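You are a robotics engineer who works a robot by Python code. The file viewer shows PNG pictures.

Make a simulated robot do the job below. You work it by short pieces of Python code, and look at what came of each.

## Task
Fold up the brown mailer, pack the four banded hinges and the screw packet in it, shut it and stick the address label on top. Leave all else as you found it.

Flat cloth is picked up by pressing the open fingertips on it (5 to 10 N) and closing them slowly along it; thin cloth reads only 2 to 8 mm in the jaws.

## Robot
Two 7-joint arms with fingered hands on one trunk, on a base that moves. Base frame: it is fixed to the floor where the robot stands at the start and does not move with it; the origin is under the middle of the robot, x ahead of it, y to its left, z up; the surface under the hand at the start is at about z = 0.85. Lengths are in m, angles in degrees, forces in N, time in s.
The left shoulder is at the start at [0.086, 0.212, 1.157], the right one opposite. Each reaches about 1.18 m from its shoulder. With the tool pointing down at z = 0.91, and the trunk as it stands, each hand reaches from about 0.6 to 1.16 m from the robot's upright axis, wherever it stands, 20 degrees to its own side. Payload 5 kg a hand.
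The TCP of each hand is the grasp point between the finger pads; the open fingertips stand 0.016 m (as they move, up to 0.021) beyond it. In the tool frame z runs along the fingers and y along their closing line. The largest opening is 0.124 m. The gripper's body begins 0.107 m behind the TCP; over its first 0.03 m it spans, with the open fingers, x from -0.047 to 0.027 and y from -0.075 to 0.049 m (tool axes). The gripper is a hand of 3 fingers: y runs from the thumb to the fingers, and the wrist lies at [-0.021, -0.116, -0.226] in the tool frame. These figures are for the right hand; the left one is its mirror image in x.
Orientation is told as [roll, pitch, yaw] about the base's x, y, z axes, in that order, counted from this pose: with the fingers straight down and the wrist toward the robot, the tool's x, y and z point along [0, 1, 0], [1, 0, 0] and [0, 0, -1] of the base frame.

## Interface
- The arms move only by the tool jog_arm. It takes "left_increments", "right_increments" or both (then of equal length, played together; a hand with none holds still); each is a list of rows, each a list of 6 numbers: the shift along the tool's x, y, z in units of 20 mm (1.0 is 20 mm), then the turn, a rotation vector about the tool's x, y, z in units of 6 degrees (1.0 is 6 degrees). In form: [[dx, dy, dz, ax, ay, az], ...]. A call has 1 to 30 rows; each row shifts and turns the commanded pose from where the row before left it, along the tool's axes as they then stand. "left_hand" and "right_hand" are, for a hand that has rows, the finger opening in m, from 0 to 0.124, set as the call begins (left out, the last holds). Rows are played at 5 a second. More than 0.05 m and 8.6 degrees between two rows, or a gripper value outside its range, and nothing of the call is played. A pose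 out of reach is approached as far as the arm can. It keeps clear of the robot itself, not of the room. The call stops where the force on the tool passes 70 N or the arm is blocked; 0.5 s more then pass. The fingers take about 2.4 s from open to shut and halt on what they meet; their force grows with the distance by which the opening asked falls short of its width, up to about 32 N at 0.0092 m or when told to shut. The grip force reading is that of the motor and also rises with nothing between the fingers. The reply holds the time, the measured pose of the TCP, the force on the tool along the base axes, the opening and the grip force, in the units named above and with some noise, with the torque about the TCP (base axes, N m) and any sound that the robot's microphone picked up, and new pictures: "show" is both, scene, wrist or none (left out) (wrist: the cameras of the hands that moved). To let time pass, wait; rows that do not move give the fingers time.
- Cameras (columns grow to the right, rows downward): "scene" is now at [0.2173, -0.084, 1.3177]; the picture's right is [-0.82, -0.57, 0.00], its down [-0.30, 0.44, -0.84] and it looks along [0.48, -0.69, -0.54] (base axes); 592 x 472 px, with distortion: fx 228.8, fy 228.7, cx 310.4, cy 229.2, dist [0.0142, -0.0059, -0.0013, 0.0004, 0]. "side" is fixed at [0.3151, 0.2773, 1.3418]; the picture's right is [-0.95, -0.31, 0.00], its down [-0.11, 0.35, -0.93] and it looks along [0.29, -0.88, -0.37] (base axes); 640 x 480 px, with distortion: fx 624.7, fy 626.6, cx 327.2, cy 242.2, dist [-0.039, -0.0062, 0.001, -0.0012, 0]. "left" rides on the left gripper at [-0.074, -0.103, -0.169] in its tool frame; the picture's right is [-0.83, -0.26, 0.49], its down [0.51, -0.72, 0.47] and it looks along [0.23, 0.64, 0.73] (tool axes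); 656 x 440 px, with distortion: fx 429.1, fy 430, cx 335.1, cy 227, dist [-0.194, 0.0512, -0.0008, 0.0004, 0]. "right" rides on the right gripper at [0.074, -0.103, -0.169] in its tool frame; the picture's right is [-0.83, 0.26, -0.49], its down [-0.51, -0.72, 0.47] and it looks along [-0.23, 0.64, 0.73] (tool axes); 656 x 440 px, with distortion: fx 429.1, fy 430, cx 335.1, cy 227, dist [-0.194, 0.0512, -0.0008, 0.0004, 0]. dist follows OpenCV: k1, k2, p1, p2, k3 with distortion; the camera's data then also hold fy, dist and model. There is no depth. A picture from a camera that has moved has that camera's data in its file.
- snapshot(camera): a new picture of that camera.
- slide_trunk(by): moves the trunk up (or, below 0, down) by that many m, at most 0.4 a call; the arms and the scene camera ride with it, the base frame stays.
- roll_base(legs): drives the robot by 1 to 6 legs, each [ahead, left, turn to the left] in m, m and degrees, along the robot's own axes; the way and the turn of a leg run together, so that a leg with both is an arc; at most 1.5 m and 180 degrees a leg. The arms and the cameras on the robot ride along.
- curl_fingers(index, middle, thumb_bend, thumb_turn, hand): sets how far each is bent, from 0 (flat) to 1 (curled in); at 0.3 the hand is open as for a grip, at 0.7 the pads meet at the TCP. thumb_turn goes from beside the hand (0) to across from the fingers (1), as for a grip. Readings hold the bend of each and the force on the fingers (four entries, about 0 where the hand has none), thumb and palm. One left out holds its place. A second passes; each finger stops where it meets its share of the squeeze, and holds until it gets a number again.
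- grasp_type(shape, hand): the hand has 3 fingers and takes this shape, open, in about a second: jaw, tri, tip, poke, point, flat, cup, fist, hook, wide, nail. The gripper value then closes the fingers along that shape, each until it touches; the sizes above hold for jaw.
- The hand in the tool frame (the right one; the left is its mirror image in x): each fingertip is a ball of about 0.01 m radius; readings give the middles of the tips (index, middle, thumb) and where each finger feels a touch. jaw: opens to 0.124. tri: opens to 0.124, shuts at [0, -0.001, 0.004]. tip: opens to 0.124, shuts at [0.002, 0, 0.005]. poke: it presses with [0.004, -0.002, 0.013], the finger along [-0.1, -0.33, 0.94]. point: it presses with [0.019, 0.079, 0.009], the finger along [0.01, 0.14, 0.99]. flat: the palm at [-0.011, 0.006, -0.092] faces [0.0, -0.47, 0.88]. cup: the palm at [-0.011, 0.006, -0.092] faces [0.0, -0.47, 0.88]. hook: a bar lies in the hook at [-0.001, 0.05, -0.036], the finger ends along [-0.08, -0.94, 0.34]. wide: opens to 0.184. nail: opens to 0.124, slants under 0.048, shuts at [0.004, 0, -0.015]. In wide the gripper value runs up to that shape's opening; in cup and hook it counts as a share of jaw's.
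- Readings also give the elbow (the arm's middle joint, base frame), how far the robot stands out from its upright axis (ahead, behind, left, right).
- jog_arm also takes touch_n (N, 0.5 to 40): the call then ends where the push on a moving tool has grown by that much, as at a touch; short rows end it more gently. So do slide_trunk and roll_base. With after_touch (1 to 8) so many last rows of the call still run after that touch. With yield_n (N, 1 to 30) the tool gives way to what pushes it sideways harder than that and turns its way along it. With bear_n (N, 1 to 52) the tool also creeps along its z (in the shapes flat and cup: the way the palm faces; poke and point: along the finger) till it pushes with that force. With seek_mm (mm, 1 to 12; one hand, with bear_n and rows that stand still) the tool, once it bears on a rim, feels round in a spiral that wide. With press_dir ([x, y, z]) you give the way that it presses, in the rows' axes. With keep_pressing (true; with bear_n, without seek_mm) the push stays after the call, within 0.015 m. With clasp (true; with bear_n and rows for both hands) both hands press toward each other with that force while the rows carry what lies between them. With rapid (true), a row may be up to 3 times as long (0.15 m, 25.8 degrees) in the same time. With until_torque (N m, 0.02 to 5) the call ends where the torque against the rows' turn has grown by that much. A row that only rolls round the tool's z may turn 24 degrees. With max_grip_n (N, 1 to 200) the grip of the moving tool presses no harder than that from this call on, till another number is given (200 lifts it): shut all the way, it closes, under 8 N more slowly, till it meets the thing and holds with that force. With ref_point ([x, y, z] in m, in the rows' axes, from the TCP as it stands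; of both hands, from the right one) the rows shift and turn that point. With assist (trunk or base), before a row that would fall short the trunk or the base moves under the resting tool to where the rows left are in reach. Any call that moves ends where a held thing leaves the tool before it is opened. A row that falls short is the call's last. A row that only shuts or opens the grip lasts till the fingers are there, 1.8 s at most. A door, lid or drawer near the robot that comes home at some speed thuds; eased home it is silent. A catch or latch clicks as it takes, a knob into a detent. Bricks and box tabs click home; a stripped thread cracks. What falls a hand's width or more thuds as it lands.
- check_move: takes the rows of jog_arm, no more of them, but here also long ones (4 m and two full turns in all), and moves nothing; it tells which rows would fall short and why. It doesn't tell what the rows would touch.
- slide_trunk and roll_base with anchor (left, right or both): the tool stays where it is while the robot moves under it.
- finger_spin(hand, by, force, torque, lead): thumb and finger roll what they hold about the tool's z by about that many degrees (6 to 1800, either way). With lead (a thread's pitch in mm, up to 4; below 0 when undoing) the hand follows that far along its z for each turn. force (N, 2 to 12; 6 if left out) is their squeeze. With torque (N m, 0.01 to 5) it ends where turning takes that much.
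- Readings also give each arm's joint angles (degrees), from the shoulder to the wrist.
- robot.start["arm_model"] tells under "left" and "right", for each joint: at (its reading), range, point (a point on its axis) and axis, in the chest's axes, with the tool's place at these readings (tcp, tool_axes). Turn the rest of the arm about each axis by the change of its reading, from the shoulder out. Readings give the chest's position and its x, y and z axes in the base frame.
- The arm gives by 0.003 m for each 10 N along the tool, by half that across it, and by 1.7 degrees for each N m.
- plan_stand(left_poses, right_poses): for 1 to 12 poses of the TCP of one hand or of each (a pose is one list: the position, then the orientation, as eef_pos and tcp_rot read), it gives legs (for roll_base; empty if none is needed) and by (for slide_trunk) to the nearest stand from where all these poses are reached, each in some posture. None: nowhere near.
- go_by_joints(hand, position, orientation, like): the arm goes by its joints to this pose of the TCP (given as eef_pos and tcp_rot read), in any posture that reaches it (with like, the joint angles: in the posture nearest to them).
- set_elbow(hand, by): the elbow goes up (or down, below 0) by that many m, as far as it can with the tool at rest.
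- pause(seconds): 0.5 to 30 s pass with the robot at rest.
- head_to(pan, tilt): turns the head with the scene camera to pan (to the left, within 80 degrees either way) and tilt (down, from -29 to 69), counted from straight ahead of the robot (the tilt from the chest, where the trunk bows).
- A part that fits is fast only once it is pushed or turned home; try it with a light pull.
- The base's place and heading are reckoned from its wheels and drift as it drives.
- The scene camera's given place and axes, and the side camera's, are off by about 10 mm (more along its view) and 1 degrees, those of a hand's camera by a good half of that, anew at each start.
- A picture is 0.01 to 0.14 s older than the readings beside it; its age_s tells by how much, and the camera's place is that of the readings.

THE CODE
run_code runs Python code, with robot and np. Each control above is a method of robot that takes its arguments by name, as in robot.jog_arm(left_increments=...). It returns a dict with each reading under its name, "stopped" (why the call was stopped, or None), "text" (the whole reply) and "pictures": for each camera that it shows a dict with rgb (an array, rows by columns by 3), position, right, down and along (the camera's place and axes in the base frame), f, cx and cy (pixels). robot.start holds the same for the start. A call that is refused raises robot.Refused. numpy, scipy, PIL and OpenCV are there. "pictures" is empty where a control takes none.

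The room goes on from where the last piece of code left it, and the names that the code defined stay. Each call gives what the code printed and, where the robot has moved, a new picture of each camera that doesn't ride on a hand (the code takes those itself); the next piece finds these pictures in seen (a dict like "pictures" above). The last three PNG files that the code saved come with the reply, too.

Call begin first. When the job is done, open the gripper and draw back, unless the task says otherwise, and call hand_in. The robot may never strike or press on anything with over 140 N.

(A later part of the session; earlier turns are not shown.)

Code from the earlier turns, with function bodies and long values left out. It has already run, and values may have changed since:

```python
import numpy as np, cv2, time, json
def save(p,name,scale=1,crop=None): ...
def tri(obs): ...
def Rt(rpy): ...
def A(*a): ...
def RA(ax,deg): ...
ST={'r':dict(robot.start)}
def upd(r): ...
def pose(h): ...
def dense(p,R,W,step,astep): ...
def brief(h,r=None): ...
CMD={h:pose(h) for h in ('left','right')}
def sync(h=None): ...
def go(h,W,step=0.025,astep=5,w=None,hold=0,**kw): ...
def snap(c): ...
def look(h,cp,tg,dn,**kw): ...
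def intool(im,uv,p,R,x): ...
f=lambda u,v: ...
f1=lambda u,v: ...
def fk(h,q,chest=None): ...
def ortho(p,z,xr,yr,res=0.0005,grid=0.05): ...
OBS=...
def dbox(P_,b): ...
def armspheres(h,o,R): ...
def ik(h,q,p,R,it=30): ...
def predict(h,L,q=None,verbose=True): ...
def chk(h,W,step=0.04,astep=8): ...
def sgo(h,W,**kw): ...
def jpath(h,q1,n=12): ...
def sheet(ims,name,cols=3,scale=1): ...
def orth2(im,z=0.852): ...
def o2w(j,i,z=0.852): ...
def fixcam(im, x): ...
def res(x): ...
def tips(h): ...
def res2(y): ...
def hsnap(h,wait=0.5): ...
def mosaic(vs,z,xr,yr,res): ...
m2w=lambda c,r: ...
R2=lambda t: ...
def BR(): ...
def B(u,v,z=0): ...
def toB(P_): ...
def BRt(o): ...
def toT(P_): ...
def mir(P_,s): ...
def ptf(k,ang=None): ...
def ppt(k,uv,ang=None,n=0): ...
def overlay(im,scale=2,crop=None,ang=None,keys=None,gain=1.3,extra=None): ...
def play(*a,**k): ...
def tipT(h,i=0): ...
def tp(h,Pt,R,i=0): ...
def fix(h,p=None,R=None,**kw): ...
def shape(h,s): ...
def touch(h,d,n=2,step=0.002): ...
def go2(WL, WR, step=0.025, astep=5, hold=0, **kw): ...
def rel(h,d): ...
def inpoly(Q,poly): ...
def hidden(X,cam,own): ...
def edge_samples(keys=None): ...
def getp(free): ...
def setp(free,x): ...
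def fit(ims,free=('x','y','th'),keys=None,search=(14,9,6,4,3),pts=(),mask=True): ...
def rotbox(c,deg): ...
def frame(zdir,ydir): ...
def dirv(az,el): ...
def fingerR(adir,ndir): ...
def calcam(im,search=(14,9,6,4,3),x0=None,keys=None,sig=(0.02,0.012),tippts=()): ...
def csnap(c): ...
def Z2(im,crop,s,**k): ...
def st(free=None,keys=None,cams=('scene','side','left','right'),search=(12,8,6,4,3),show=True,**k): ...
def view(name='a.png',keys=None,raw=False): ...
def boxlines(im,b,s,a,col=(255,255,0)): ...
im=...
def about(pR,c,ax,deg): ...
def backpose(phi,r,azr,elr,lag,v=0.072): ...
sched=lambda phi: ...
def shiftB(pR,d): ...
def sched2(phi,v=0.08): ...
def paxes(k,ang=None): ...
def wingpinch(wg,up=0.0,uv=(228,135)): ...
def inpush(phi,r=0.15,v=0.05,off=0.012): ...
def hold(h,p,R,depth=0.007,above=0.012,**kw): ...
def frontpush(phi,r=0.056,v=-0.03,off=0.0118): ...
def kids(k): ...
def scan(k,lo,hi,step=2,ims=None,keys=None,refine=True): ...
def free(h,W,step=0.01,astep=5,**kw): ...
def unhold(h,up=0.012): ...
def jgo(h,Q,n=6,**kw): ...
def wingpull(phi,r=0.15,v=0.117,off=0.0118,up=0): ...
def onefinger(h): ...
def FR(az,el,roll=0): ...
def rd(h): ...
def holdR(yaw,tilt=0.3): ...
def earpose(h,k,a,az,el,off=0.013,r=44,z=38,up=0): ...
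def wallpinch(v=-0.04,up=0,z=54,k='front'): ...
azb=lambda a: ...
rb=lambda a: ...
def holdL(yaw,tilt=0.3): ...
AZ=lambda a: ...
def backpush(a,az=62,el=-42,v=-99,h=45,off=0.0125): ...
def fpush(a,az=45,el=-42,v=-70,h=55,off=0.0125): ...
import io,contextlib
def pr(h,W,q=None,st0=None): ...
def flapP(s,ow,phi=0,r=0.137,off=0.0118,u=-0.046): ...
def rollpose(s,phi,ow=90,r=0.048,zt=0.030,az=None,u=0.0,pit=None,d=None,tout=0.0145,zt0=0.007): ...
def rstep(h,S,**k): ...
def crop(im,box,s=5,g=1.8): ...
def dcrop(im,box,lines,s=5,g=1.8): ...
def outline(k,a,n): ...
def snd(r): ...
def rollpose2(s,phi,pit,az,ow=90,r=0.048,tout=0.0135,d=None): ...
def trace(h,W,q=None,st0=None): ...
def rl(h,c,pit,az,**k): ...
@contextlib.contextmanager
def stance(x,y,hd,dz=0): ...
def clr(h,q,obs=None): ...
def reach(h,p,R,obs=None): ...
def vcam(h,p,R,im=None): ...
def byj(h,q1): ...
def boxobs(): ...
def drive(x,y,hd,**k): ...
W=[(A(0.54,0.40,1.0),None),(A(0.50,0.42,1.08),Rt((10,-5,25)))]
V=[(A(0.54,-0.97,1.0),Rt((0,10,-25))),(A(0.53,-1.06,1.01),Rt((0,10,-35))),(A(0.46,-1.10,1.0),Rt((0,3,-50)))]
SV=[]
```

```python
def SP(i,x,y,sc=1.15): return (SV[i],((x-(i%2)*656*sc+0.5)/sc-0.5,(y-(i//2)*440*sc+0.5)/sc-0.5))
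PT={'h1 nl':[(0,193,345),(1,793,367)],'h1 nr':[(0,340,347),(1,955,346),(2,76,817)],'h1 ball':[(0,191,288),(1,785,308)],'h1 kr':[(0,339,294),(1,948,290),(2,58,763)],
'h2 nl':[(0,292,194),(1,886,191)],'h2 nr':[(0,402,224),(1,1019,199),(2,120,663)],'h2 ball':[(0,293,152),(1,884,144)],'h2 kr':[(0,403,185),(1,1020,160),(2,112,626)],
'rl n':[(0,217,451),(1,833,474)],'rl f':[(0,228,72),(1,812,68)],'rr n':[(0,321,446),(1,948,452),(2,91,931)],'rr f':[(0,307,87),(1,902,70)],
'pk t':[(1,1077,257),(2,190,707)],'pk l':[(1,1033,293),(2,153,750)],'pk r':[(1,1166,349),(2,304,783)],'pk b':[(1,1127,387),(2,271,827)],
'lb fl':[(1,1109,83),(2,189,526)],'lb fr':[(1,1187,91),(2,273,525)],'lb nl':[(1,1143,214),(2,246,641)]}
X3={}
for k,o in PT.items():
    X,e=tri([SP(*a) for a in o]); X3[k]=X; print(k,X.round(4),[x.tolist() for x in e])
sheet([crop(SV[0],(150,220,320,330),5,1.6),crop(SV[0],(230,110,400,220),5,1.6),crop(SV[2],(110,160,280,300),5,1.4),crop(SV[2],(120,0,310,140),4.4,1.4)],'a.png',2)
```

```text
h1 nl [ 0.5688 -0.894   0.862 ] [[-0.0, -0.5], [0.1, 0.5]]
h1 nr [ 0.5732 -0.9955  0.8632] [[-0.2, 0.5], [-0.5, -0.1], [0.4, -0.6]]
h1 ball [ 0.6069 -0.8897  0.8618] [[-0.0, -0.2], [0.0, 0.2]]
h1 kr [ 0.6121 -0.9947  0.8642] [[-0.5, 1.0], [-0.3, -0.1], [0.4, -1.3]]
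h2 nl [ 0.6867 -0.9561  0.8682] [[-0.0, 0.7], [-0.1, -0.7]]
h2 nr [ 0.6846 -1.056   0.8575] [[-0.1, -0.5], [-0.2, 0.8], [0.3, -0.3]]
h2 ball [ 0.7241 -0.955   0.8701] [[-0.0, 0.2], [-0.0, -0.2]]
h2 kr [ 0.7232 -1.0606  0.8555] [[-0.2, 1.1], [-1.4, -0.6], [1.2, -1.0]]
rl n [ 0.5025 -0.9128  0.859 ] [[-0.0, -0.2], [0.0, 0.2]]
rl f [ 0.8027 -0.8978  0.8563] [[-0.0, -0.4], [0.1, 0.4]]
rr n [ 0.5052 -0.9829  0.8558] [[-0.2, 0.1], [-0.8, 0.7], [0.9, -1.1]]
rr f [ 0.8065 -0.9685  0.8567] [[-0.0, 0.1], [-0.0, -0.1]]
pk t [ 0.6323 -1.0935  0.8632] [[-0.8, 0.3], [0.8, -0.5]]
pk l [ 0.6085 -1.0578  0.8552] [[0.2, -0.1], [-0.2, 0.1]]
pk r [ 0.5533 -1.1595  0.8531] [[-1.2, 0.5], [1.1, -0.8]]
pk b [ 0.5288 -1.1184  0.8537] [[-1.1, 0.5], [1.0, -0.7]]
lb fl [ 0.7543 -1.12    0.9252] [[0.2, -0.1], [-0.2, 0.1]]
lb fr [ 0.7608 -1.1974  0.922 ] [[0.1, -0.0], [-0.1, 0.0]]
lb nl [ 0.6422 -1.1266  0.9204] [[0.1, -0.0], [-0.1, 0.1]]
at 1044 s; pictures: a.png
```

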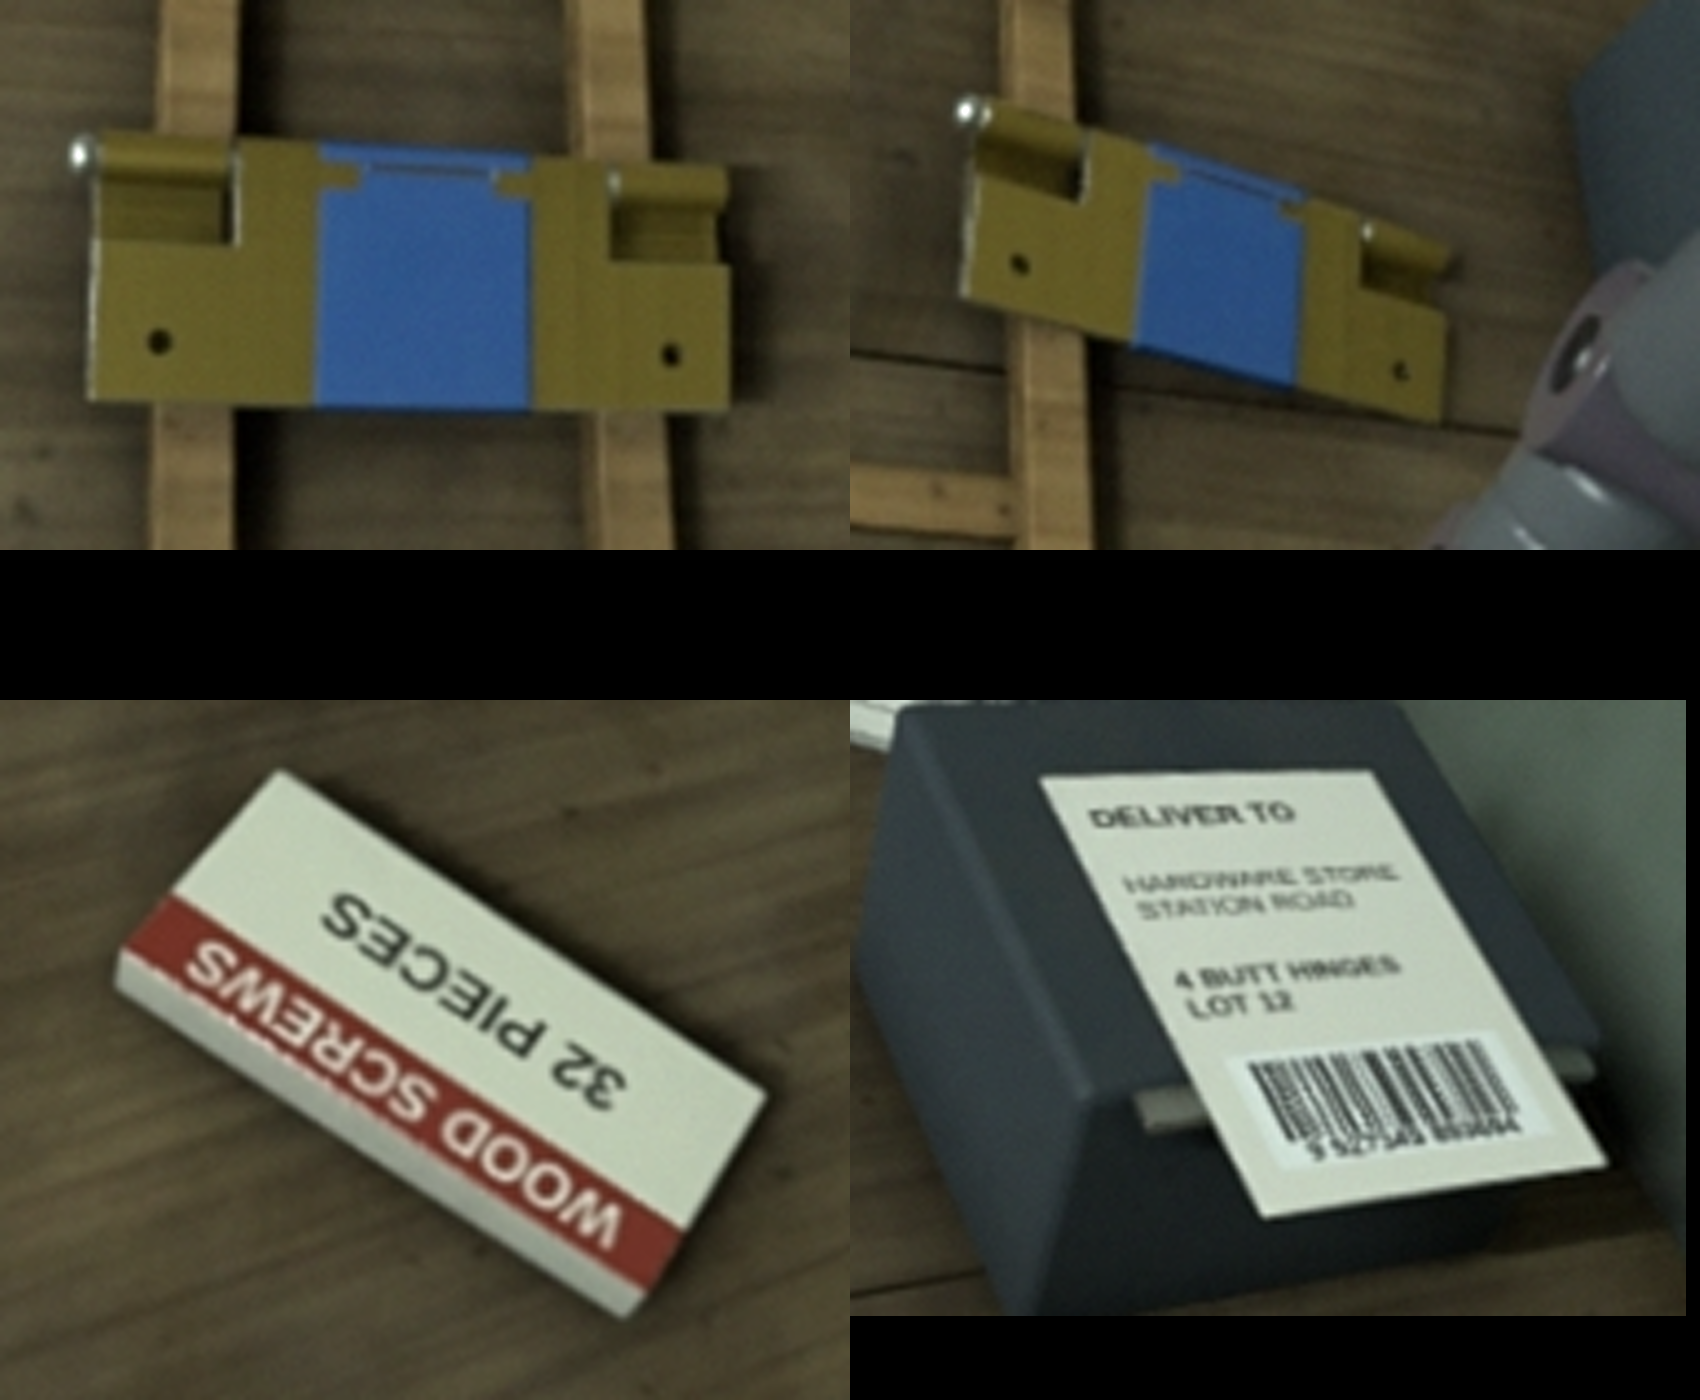

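```python
print('cross',tri([SP(0,265,238),SP(1,866,244)]))
_np=play
def play(*a,**k):
    b=io.StringIO()
    with contextlib.redirect_stdout(b): r=_np(*a,**k)
    for l in b.getvalue().split('\n'):
        if l and "['stops so far" not in l.replace("NOTE ","")[:20] or 'heard' in l: print(l)
    return r
H1=A(0.592,-0.9405,0.0); R1_=Rt((0,0,2.6))
W=[(A(0.55,-1.0,1.0),Rt((0,0,-20))),(H1+A(0,0,0.95),R1_),(H1+A(0,0,0.895),R1_)]
trace('right',W+[(H1+A(0,0,0.866),R1_),(H1+A(0,0,0.98),R1_),(B(-0.03,-0.2,0.14),BRt((0,0,50))),(B(0.005,0.0,0.13),BRt((0,-5,90))),(B(0.005,0.034,0.018),BRt((0,-5,90)))])
sgo('right',W,step=0.02,w=0.064,hold=1,quiet=True); fix('right',*W[-1])
im=hsnap('right',0.3); print(tips('right').round(4)); save(np.clip(im['rgb']*1.5,0,255).astype('u1'),'a.png',1.6)
```

```text
cross (array([ 0.655 , -0.9412,  0.85  ]), [array([0. , 1.3]), array([-0.3, -1.4])])
   [20.0, -510.0, 148.0] (0.124, 'upper', 'shelf') 0.0 [40.0, 25.0, 24.0, 84.0, 26.0, -89.0, -25.0] [0.19, -0.67, 1.02]
   [49.0, -444.0, 98.0] (0.15, 'upper', 'shelf') 0.0 [40.0, 24.0, 20.0, 79.0, 37.0, -89.0, -43.0] [0.2, -0.66, 1.02]
   [49.0, -444.0, 43.0] (0.147, 'fore', 'table') 0.0 [38.0, 23.0, 20.0, 75.0, 37.0, -84.0, -46.0] [0.19, -0.65, 1.0]
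   [49.0, -444.0, 14.0] (0.128, 'fore', 'table') 0.0 [37.0, 22.0, 20.0, 73.0, 37.0, -82.0, -47.0] [0.19, -0.65, 1.0]
   [49.0, -444.0, 128.0] (0.147, 'fore', 'table') 0.0 [41.0, 25.0, 20.0, 80.0, 37.0, -92.0, -41.0] [0.2, -0.67, 1.02]
   [-30.0, -200.0, 140.0] (0.161, 'upper', 'shelf') 0.0 [31.0, 17.0, 11.0, 105.0, 51.0, -109.0, -49.0] [0.17, -0.59, 0.96]
   [5.0, -0.0, 130.0] (0.032, 'wrist', 'lid') 0.0 [39.0, 10.0, -7.0, 96.0, 62.0, -114.0, -65.0] [0.26, -0.55, 0.98]
   [5.0, 34.0, 18.0] (-0.021, 'wrist', 'lid') 0.0 [33.0, 8.0, -11.0, 90.0, 57.0, -105.0, -73.0] [0.22, -0.52, 0.95]
  pred right clear (0.126, 'upper', 'shelf') ikerr 0.0000 q [ 38.  23.  20.  75.  37. -84. -46.] elb [ 0.19 -0.65  1.  ]
Traceback (most recent call last):
  File "code156", line 13, in <module>
    im=hsnap('right',0.3); print(tips('right').round(4)); save(np.clip(im['rgb']*1.5,0,255).astype('u1'),'a.png',1.6)
  File "code22", line 8, in hsnap
    if wait: upd(robot.pause(seconds=wait))
                 ~~~~~~~~~~~^^^^^^^^^^^^^^
Refused: 0.3 is not a number from 0.5 to 30
at 1048 s; pictures: scene, side
```

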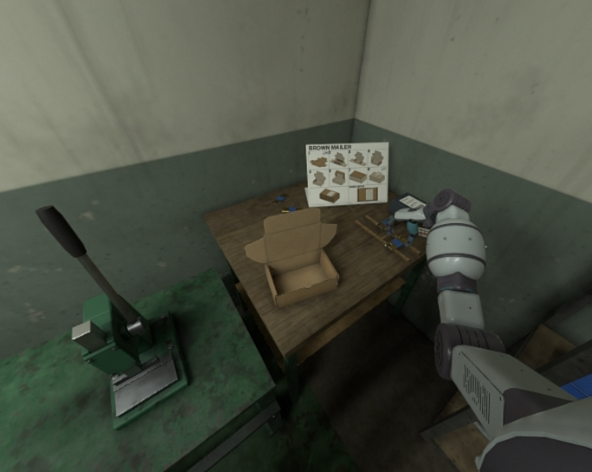

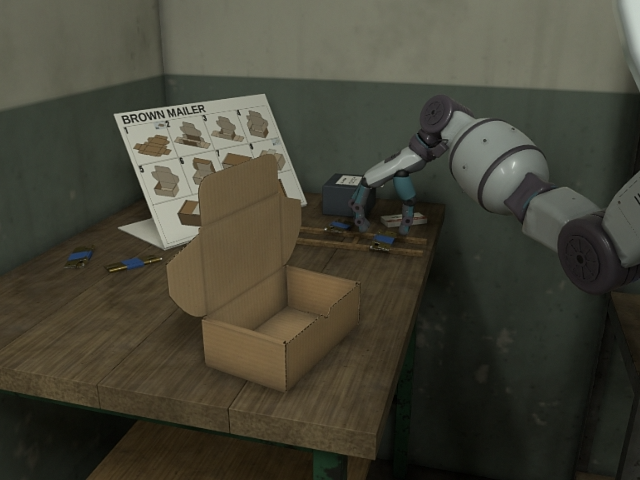

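```python
def hrect(c,yaw,z,L=0.101,Wd=0.044):
    Q=RA((0,0,1),yaw); P_=[A(c[0],c[1],z)+Q@A(a*Wd/2,b*L/2,0) for a,b in ((1,1),(1,-1),(-1,-1),(-1,1),(1,1))]; return A(P_)
def hview(im,lines=(),name='a.png',s=1.7,g=1.5):
    save(dcrop(im,(0,0,656,440),lines,s,g),name)
im=hsnap('right'); print(tips('right').round(4))
tp_=tips('right'); hview(im,[(hrect((0.592,-0.944),2.6,0.865),(0,255,0))]+[(A([t,[t[0],t[1],0.85]]),(255,0,0)) for t in tp_])
```

```text
[[ 0.6338 -0.9305  0.8877]
 [ 0.6348 -0.9532  0.8875]
 [ 0.5492 -0.9424  0.8894]]
at 1048 s; pictures: scene, side, a.png
```

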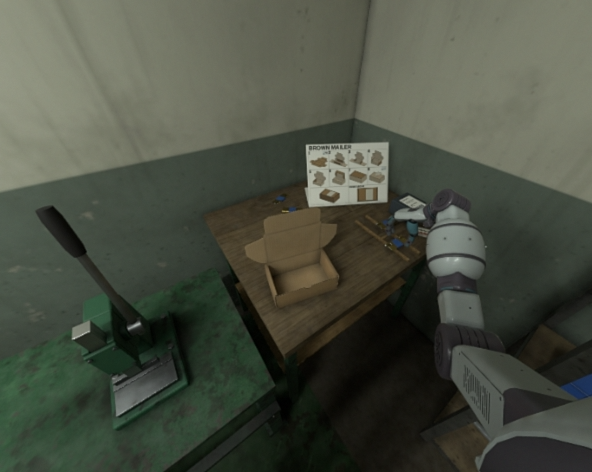

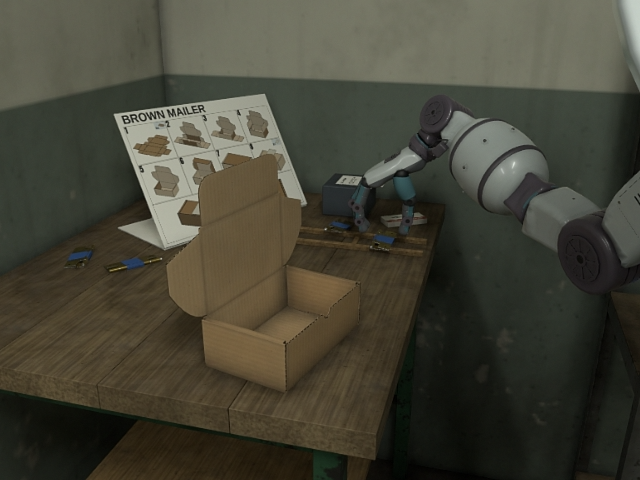

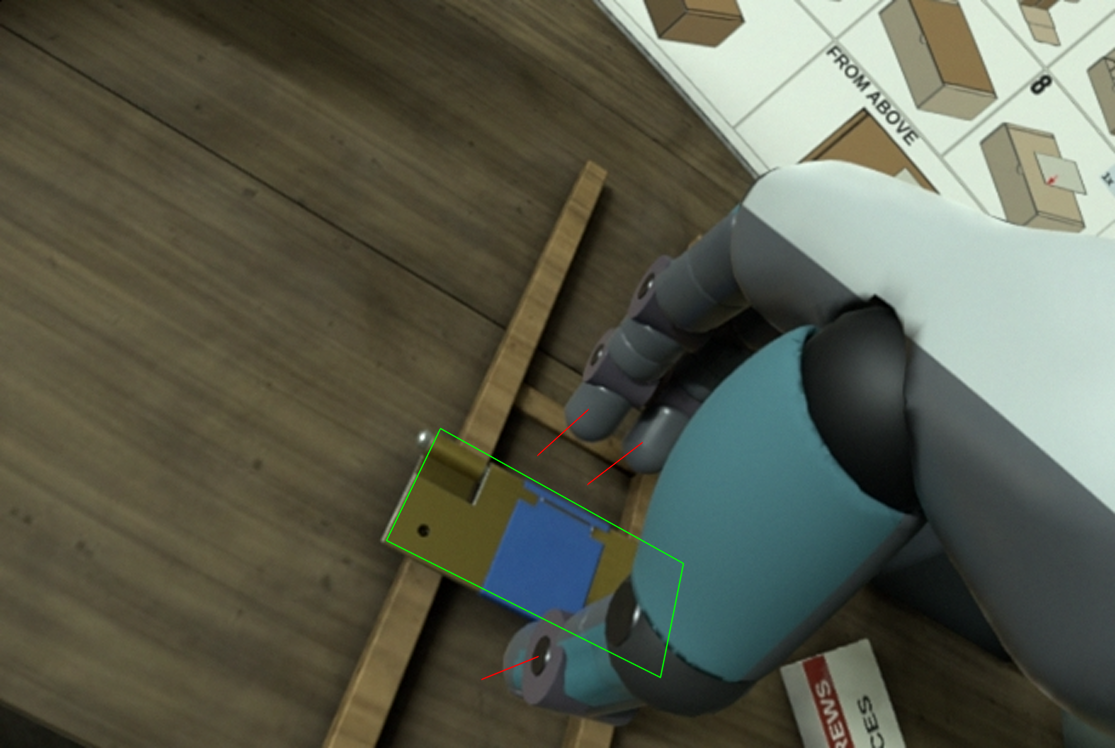

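```python
def grab(h,p,R,w,g=25,back=0.001,zend=0.860):
    go(h,[(A(p[0],p[1],CMD[h][0][2]),R)],w=w,hold=2,quiet=True)
    with contextlib.redirect_stdout(io.StringIO()): r=go(h,[(A(p[0],p[1],zend),R)],step=0.003,touch_n=2,quiet=True)
    print('down',r[h+'_eef_pos'],r[h+'_force'],r[h+'_finger forces'],(r['stopped'] or '')[:60])
    r=go(h,[(A(p[0],p[1],r[h+'_eef_pos'][2]+back),R)],hold=1,quiet=True)
    r=go(h,[rel(h,(0,0,0))],w=0.02,hold=6,quiet=True,max_grip_n=g); brief(h); return r
grab('right',(0.591,-0.9405),R1_,0.058)
r=go('right',[rel('right',(0,0,0.03))],step=0.004,hold=2,quiet=True); brief('right')
im=hsnap('right'); hview(im); print(ST['r']['right_force'])
```

```text
down [0.5907, -0.9413, 0.8663] [0.2, -0.3, 0.4] [0.7, 0.0, 0.0, 0.0, 0.0, 0.1] stopped in row 12 (right hand): the force on the tool change
right pos [0.5916, -0.9411, 0.8693] rot [-0.4, -0.1, 2.6] F [-0.6, -0.9, -0.3] w 0.034 ff [16.0, 8.3, 0.1, 0.1, 24.1, 0.0] elb [0.1829, -0.6474, 1.0005] q [36.8, 22.8, 19.8, 72.8, 37.3, -81.3, -47.4] 
right pos [0.5911, -0.9412, 0.8958] rot [-0.4, -0.1, 2.6] F [0.0, -0.3, -0.9] w 0.034 ff [15.9, 8.1, 0.1, 0.1, 23.7, 0.0] elb [0.1836, -0.6545, 1.0055] q [37.6, 23.5, 19.5, 75.1, 37.4, -83.9, -45.6] 
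[-0.5, 0.7, -0.7]
at 1057 s; pictures: scene, side, a.png
```

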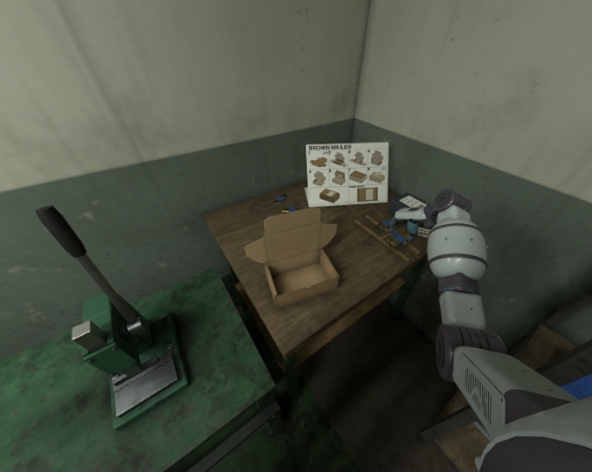

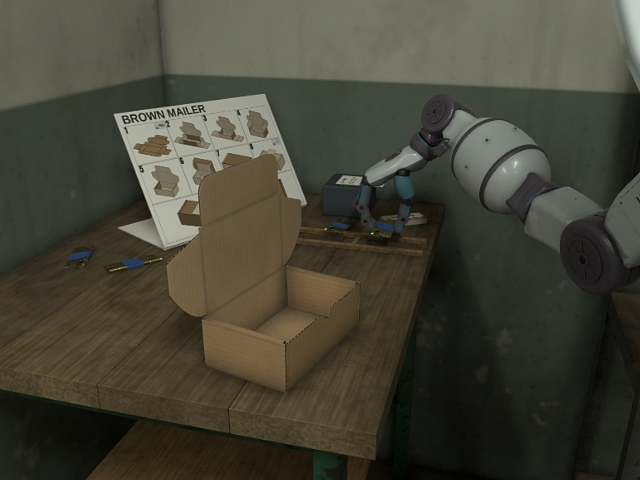

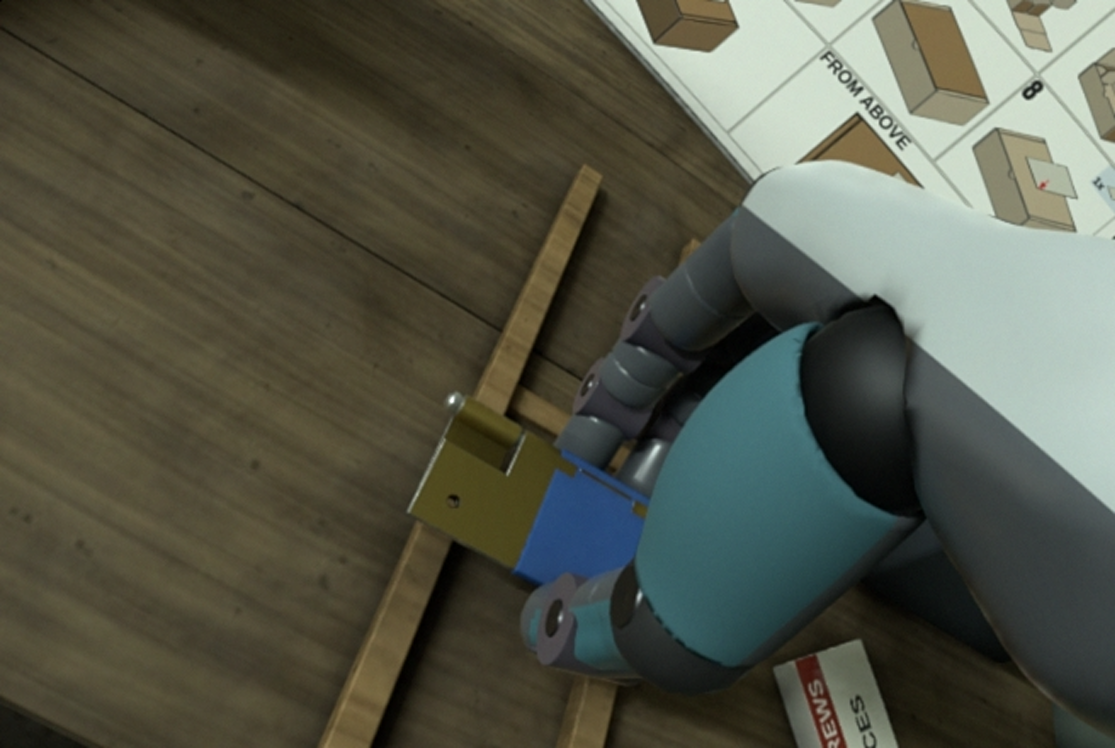

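```python
for k in ('lid','wingR'): OBS.pop(k,None)
def lidclr(h,q):
    o,R,_=fk(h,q); best=9
    for c,rad,nm in armspheres(h,o,R):
        if nm=='wrist': rad=0.05
        best=min(best,dbox(toB(c),((0.065,-0.1,0),(0.075,0.1,0.27)))-rad)
    return round(best,3)
W=[(A(0.585,-0.93,0.98),R1_),(B(-0.04,-0.22,0.135),BRt((0,0,45))),(B(-0.005,-0.03,0.13),BRt((0,-3,74)))]
q=trace('right',W+[(B(0.004,0.034,0.018),BRt((0,-5,76)))]); print(lidclr('right',q))
sgo('right',W,step=0.02,hold=2,quiet=True); brief('right')
st(show=False,cams=('scene','side','right'))
fit([IM['right']],['x','y','th'],['owL','owR','front','back','lid','stL','stR','iwL','base'],search=(8,6,4,3)); view()
```

```text
[40.0, -435.0, 128.0] (0.154, 'upper', 'shelf') 0.0 [39.0, 25.0, 19.0, 83.0, 38.0, -92.0, -40.0] [0.19, -0.67, 1.02]
   [-40.0, -220.0, 135.0] (0.159, 'upper', 'shelf') 0.0 [29.0, 18.0, 13.0, 107.0, 50.0, -107.0, -46.0] [0.16, -0.6, 0.96]
   [-5.0, -30.0, 130.0] (0.148, 'fore', 'table') 0.0 [34.0, 10.0, -3.0, 103.0, 55.0, -111.0, -56.0] [0.23, -0.54, 0.96]
   [4.0, 34.0, 18.0] (0.088, 'fore', 'table') 0.0 [29.0, 7.0, -7.0, 96.0, 51.0, -99.0, -64.0] [0.2, -0.5, 0.94]
0.023
  pred right clear (0.148, 'fore', 'table') ikerr 0.0000 q [  34.   10.   -3.  103.   55. -111.  -56.] elb [ 0.23 -0.54  0.96]
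right pos [0.6219, -0.5257, 0.9814] rot [0.2, -2.8, 62.2] F [0.2, -0.2, -0.6] w 0.0335 ff [15.1, 9.1, 0.1, 0.0, 23.5, 0.1] elb [0.1937, -0.6262, 0.9907] q [36.3, 22.3, -14.0, 102.7, 66.4, -99.2, -49.3] 
fit n 120 med 0.57 {'x': 639.1, 'y': -494.7, 'th': -10.7} inT [29.2 97.7]
at 1063 s; pictures: scene, side, a.png
```

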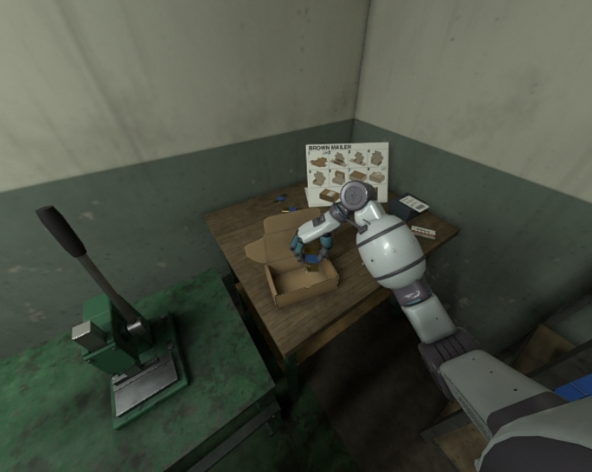

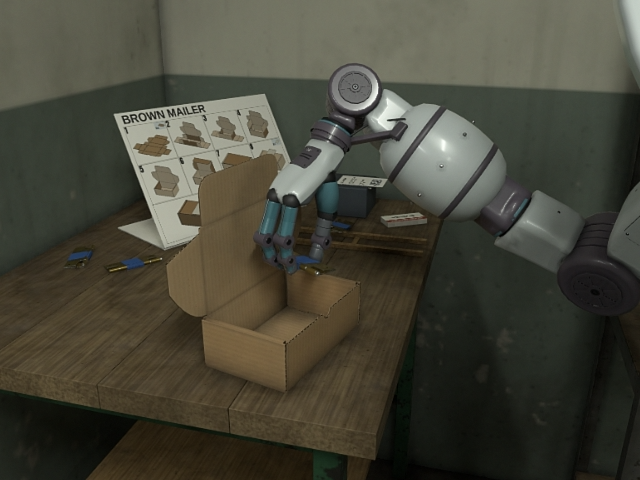

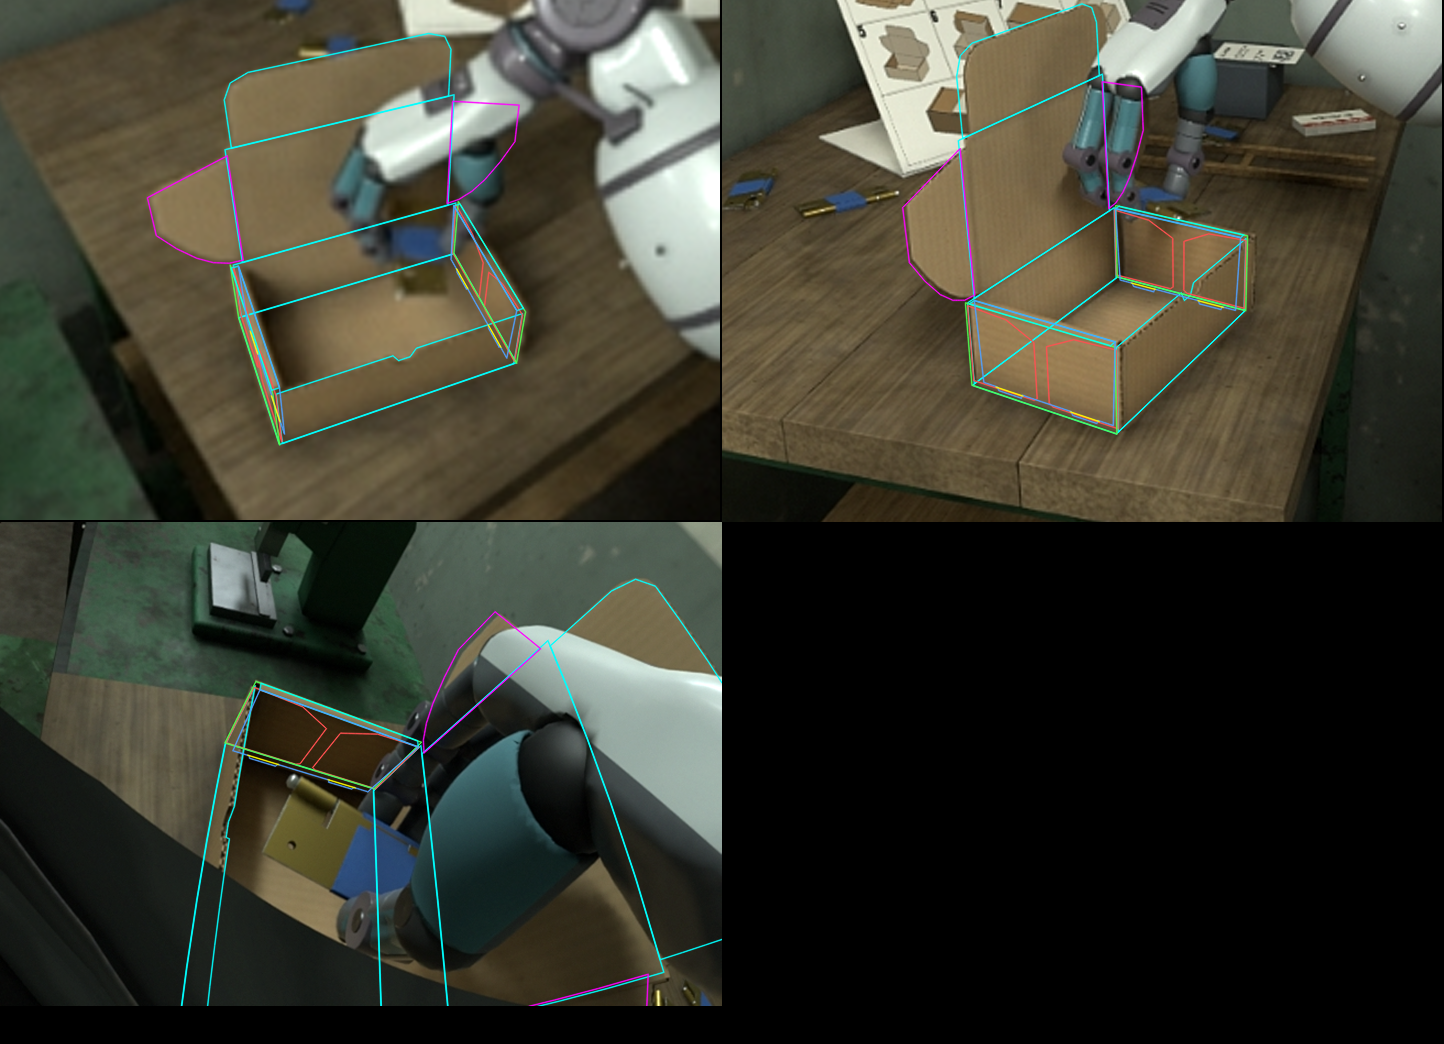

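```python
def place(h,u,v,pit,az,wopen,zend=0.008,ztop=0.10,roll=0):
    R=BRt((roll,pit,az))
    sgo(h,[(B(u,v*0.6,ztop),R)],step=0.015,hold=1,quiet=True); fix(h,B(u,v*0.6,ztop),R)
    with contextlib.redirect_stdout(io.StringIO()): r=go(h,[(B(u,v,0.055),R)],step=0.006,touch_n=3,quiet=True)
    if not r['stopped']:
        with contextlib.redirect_stdout(io.StringIO()): r=go(h,[(B(u,v,zend),R)],step=0.003,touch_n=2.5,quiet=True)
    print('down',(toB(pose(h)[0])*1000).round(),r[h+'_force'],r[h+'_finger forces'],(r['stopped'] or '')[:60]); return r
r=place('right',0.002,0.032,-4,76,0.05)
st(cams=('scene','side','right'),show=False); view(raw=True)
```

```text
pred right clear (0.153, 'fore', 'table') ikerr 0.0000 q [ 36.  19. -18. 100.  64. -96. -52.] elb [ 0.21 -0.6   0.98]
down [ 1. 30. 21.] [-0.1, -0.6, 0.3] [15.5, 9.2, 0.0, 0.0, 24.8, 0.0] stopped in row 14 (right hand): the force on the tool change
at 1071 s; pictures: scene, side, a.png
```

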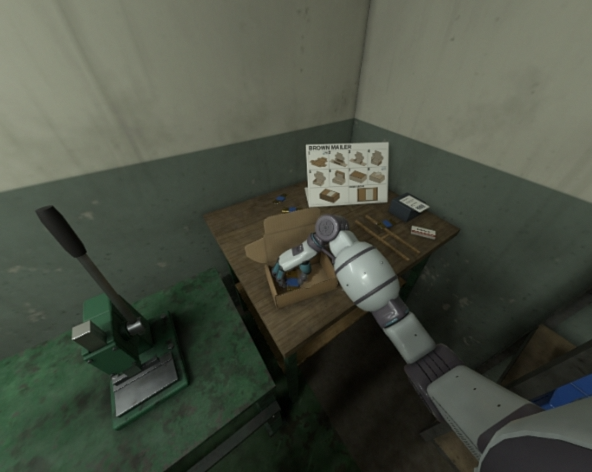

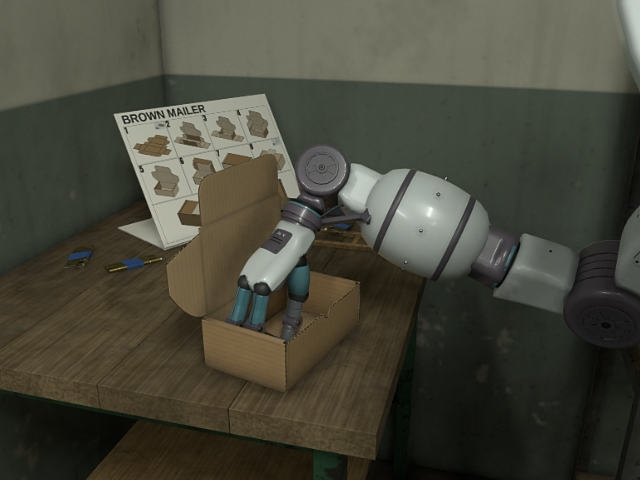

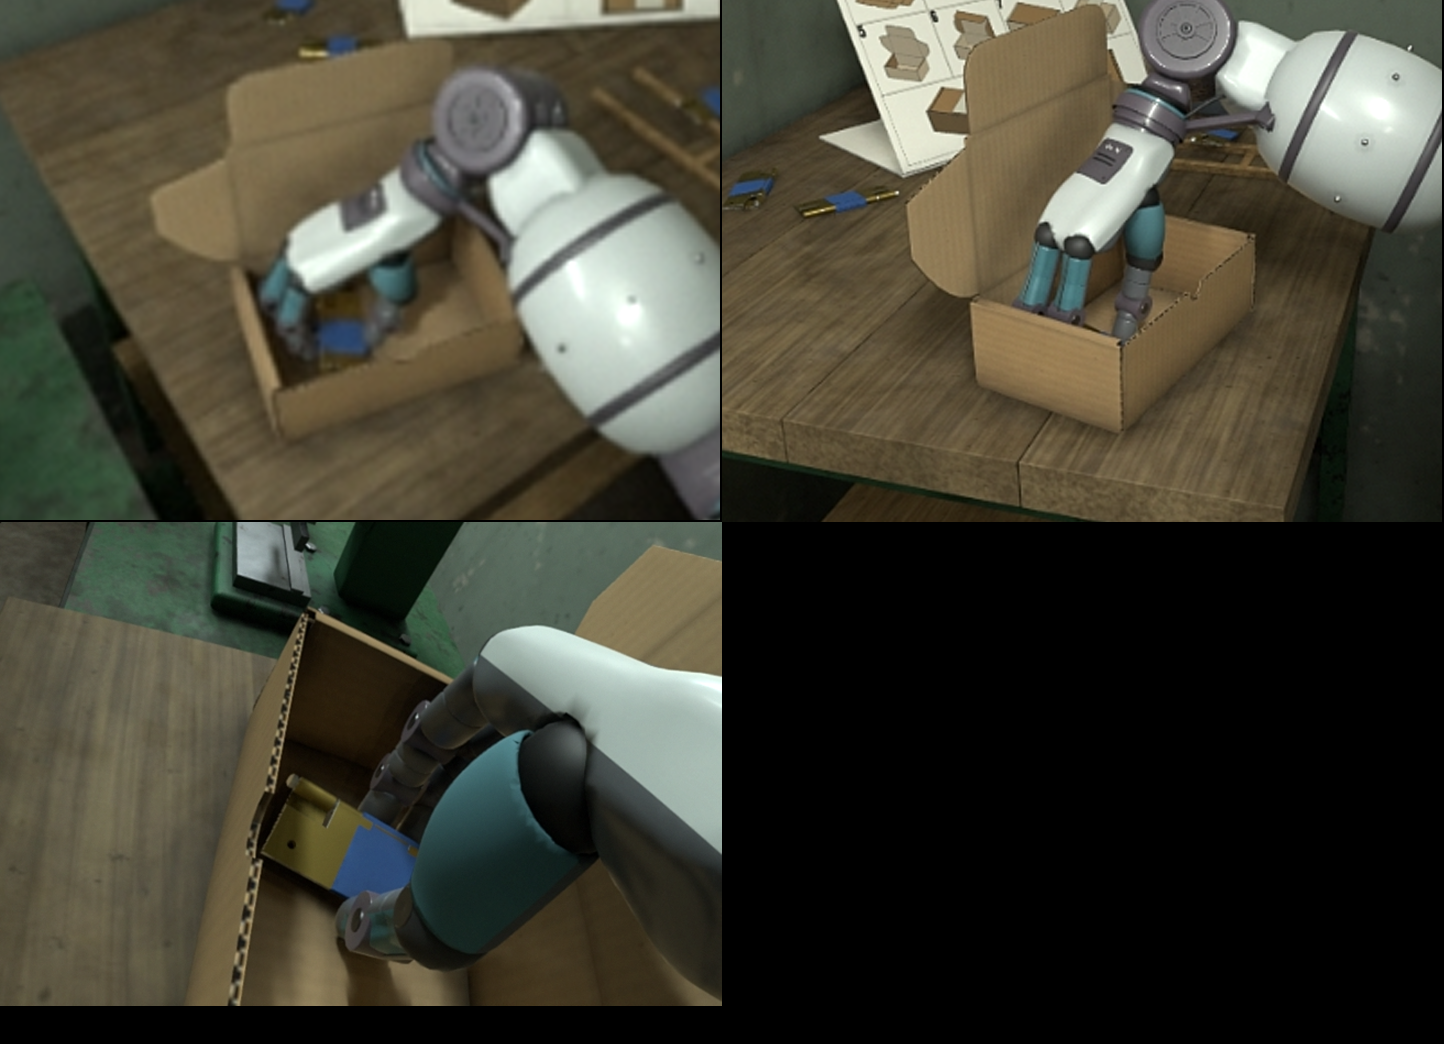

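```python
def release(h,w=0.048,up=0.085,dv=0):
    r=go(h,[rel(h,(0,0,0))],w=w,hold=5,quiet=True); print(snd(r),r[h+'_grip_width'],r[h+'_force'])
    r=free(h,[rel(h,(0,0,0.02)),shiftB(CMD[h],(0,dv,up))],step=0.008); print(r[h+'_force'],r[h+'_finger forces'])
release('right',dv=-0.015)
sgo('right',[(B(-0.04,-0.20,0.135),BRt((0,3,45)))],step=0.02,hold=2,quiet=True)
st(cams=('scene','side','right'),show=False); view(raw=True)
```

```text
['stops so far: 1'] 0.0486 [-0.6, -0.8, 0.6]
[0.3, 0.9, 1.0] [0.1, 0.0, 0.0, 0.0, 0.0, 0.0]
  pred right clear (0.106, 'upper', 'shelf') ikerr 0.0000 q [ 29.  32.  -3. 107.  60. -96. -35.] elb [ 0.11 -0.68  1.  ]
at 1080 s; pictures: scene, side, a.png
```

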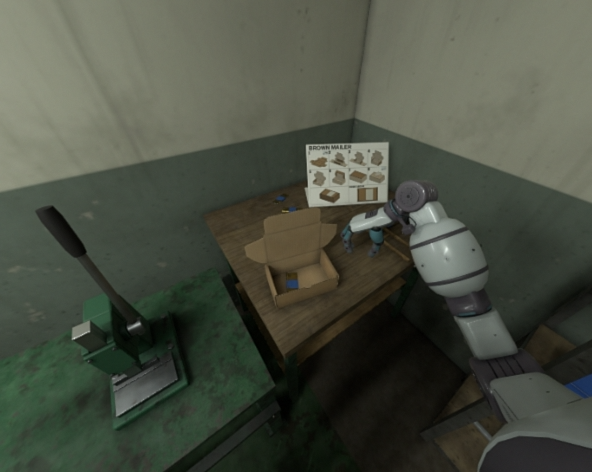

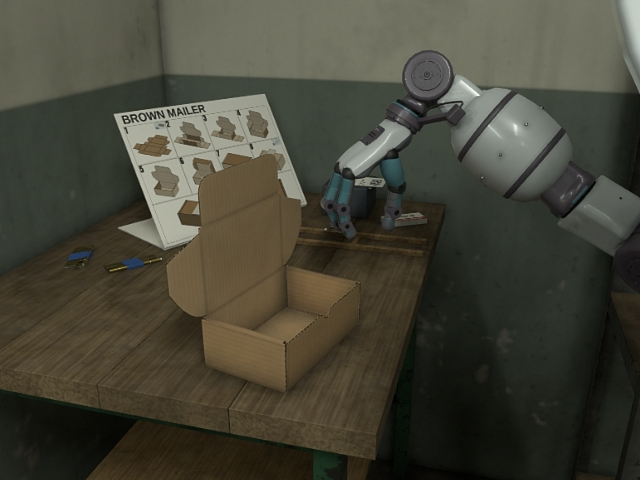

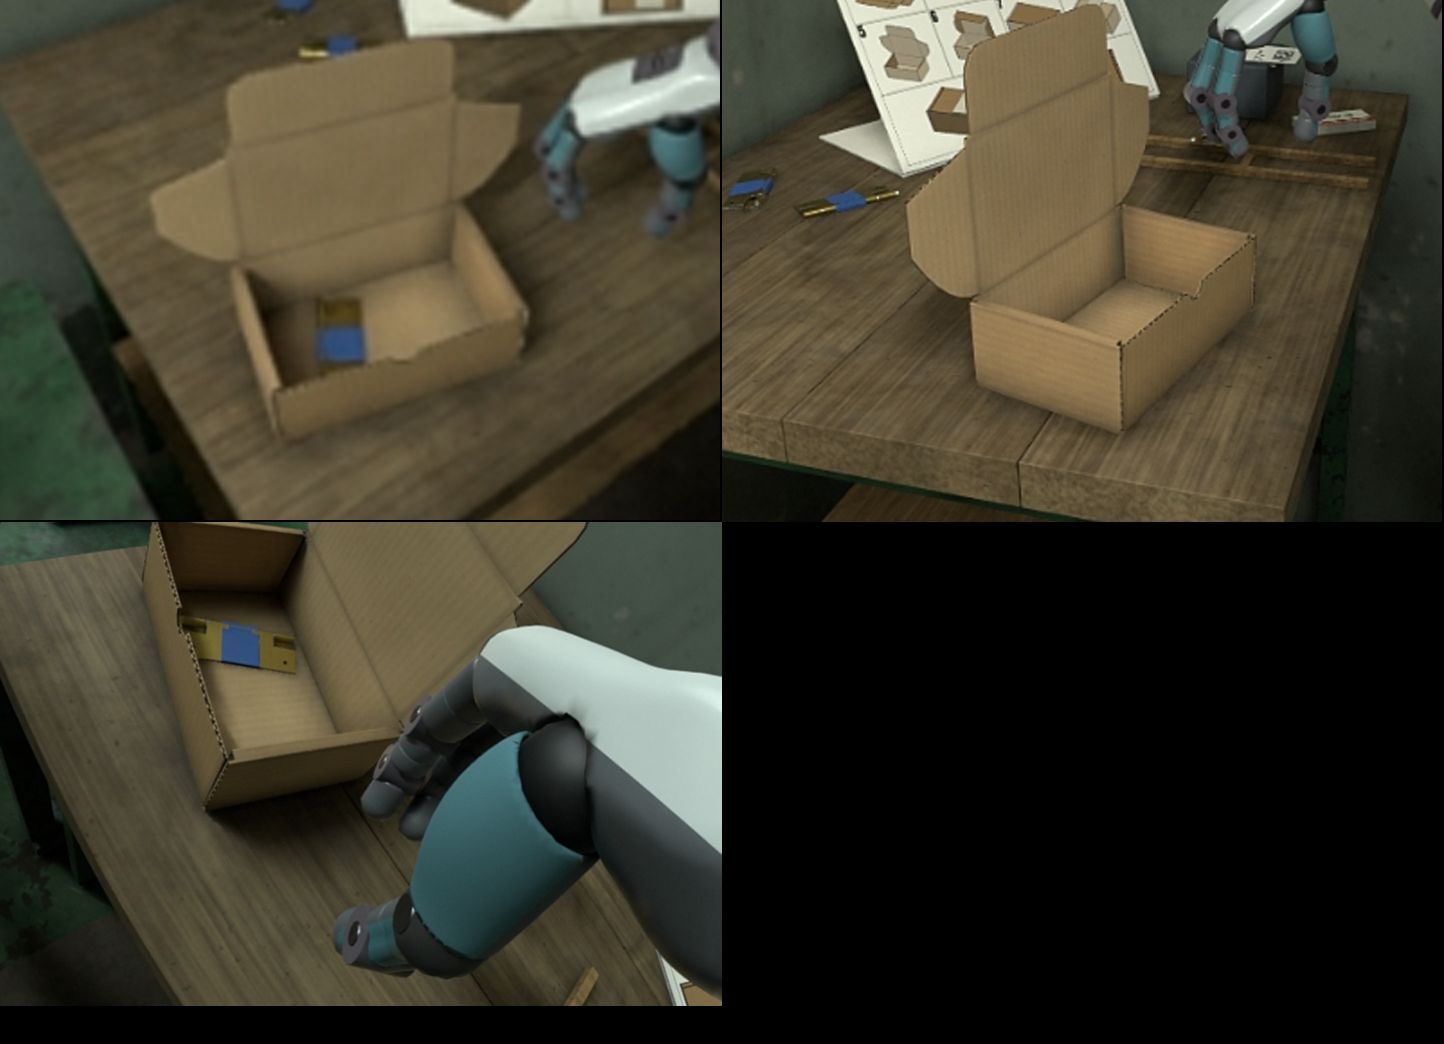

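```python
H2=A(0.7055,-1.005,0); R2_=Rt((2,0,-1))
W=[(A(0.62,-0.88,0.99),Rt((0,0,10))),(H2+A(0,0,0.96),R2_),(H2+A(0,0,0.895),R2_)]
sgo('right',W,step=0.02,w=0.058,hold=1,quiet=True); fix('right',*W[-1])
im=hsnap('right'); tp_=tips('right'); print(tp_.round(4))
hr=hrect((0.7055,-1.006),-1,0.863,Wd=0.04); hr[:,2]+=(hr[:,1]+1.006)*0.11
hview(im,[(hr,(0,255,0))]+[(A([t,[t[0],t[1],0.85]]),(255,0,0)) for t in tp_])
```

```text
pred right clear (0.095, 'upper', 'shelf') ikerr 0.0001 q [ 59.  29.  -1.  40.  47. -67. -46.] elb [ 0.27 -0.72  1.13]
[[ 0.7443 -0.996   0.89  ]
 [ 0.7449 -1.019   0.89  ]
 [ 0.6677 -1.0037  0.8917]]
at 1086 s; pictures: scene, side, a.png
```

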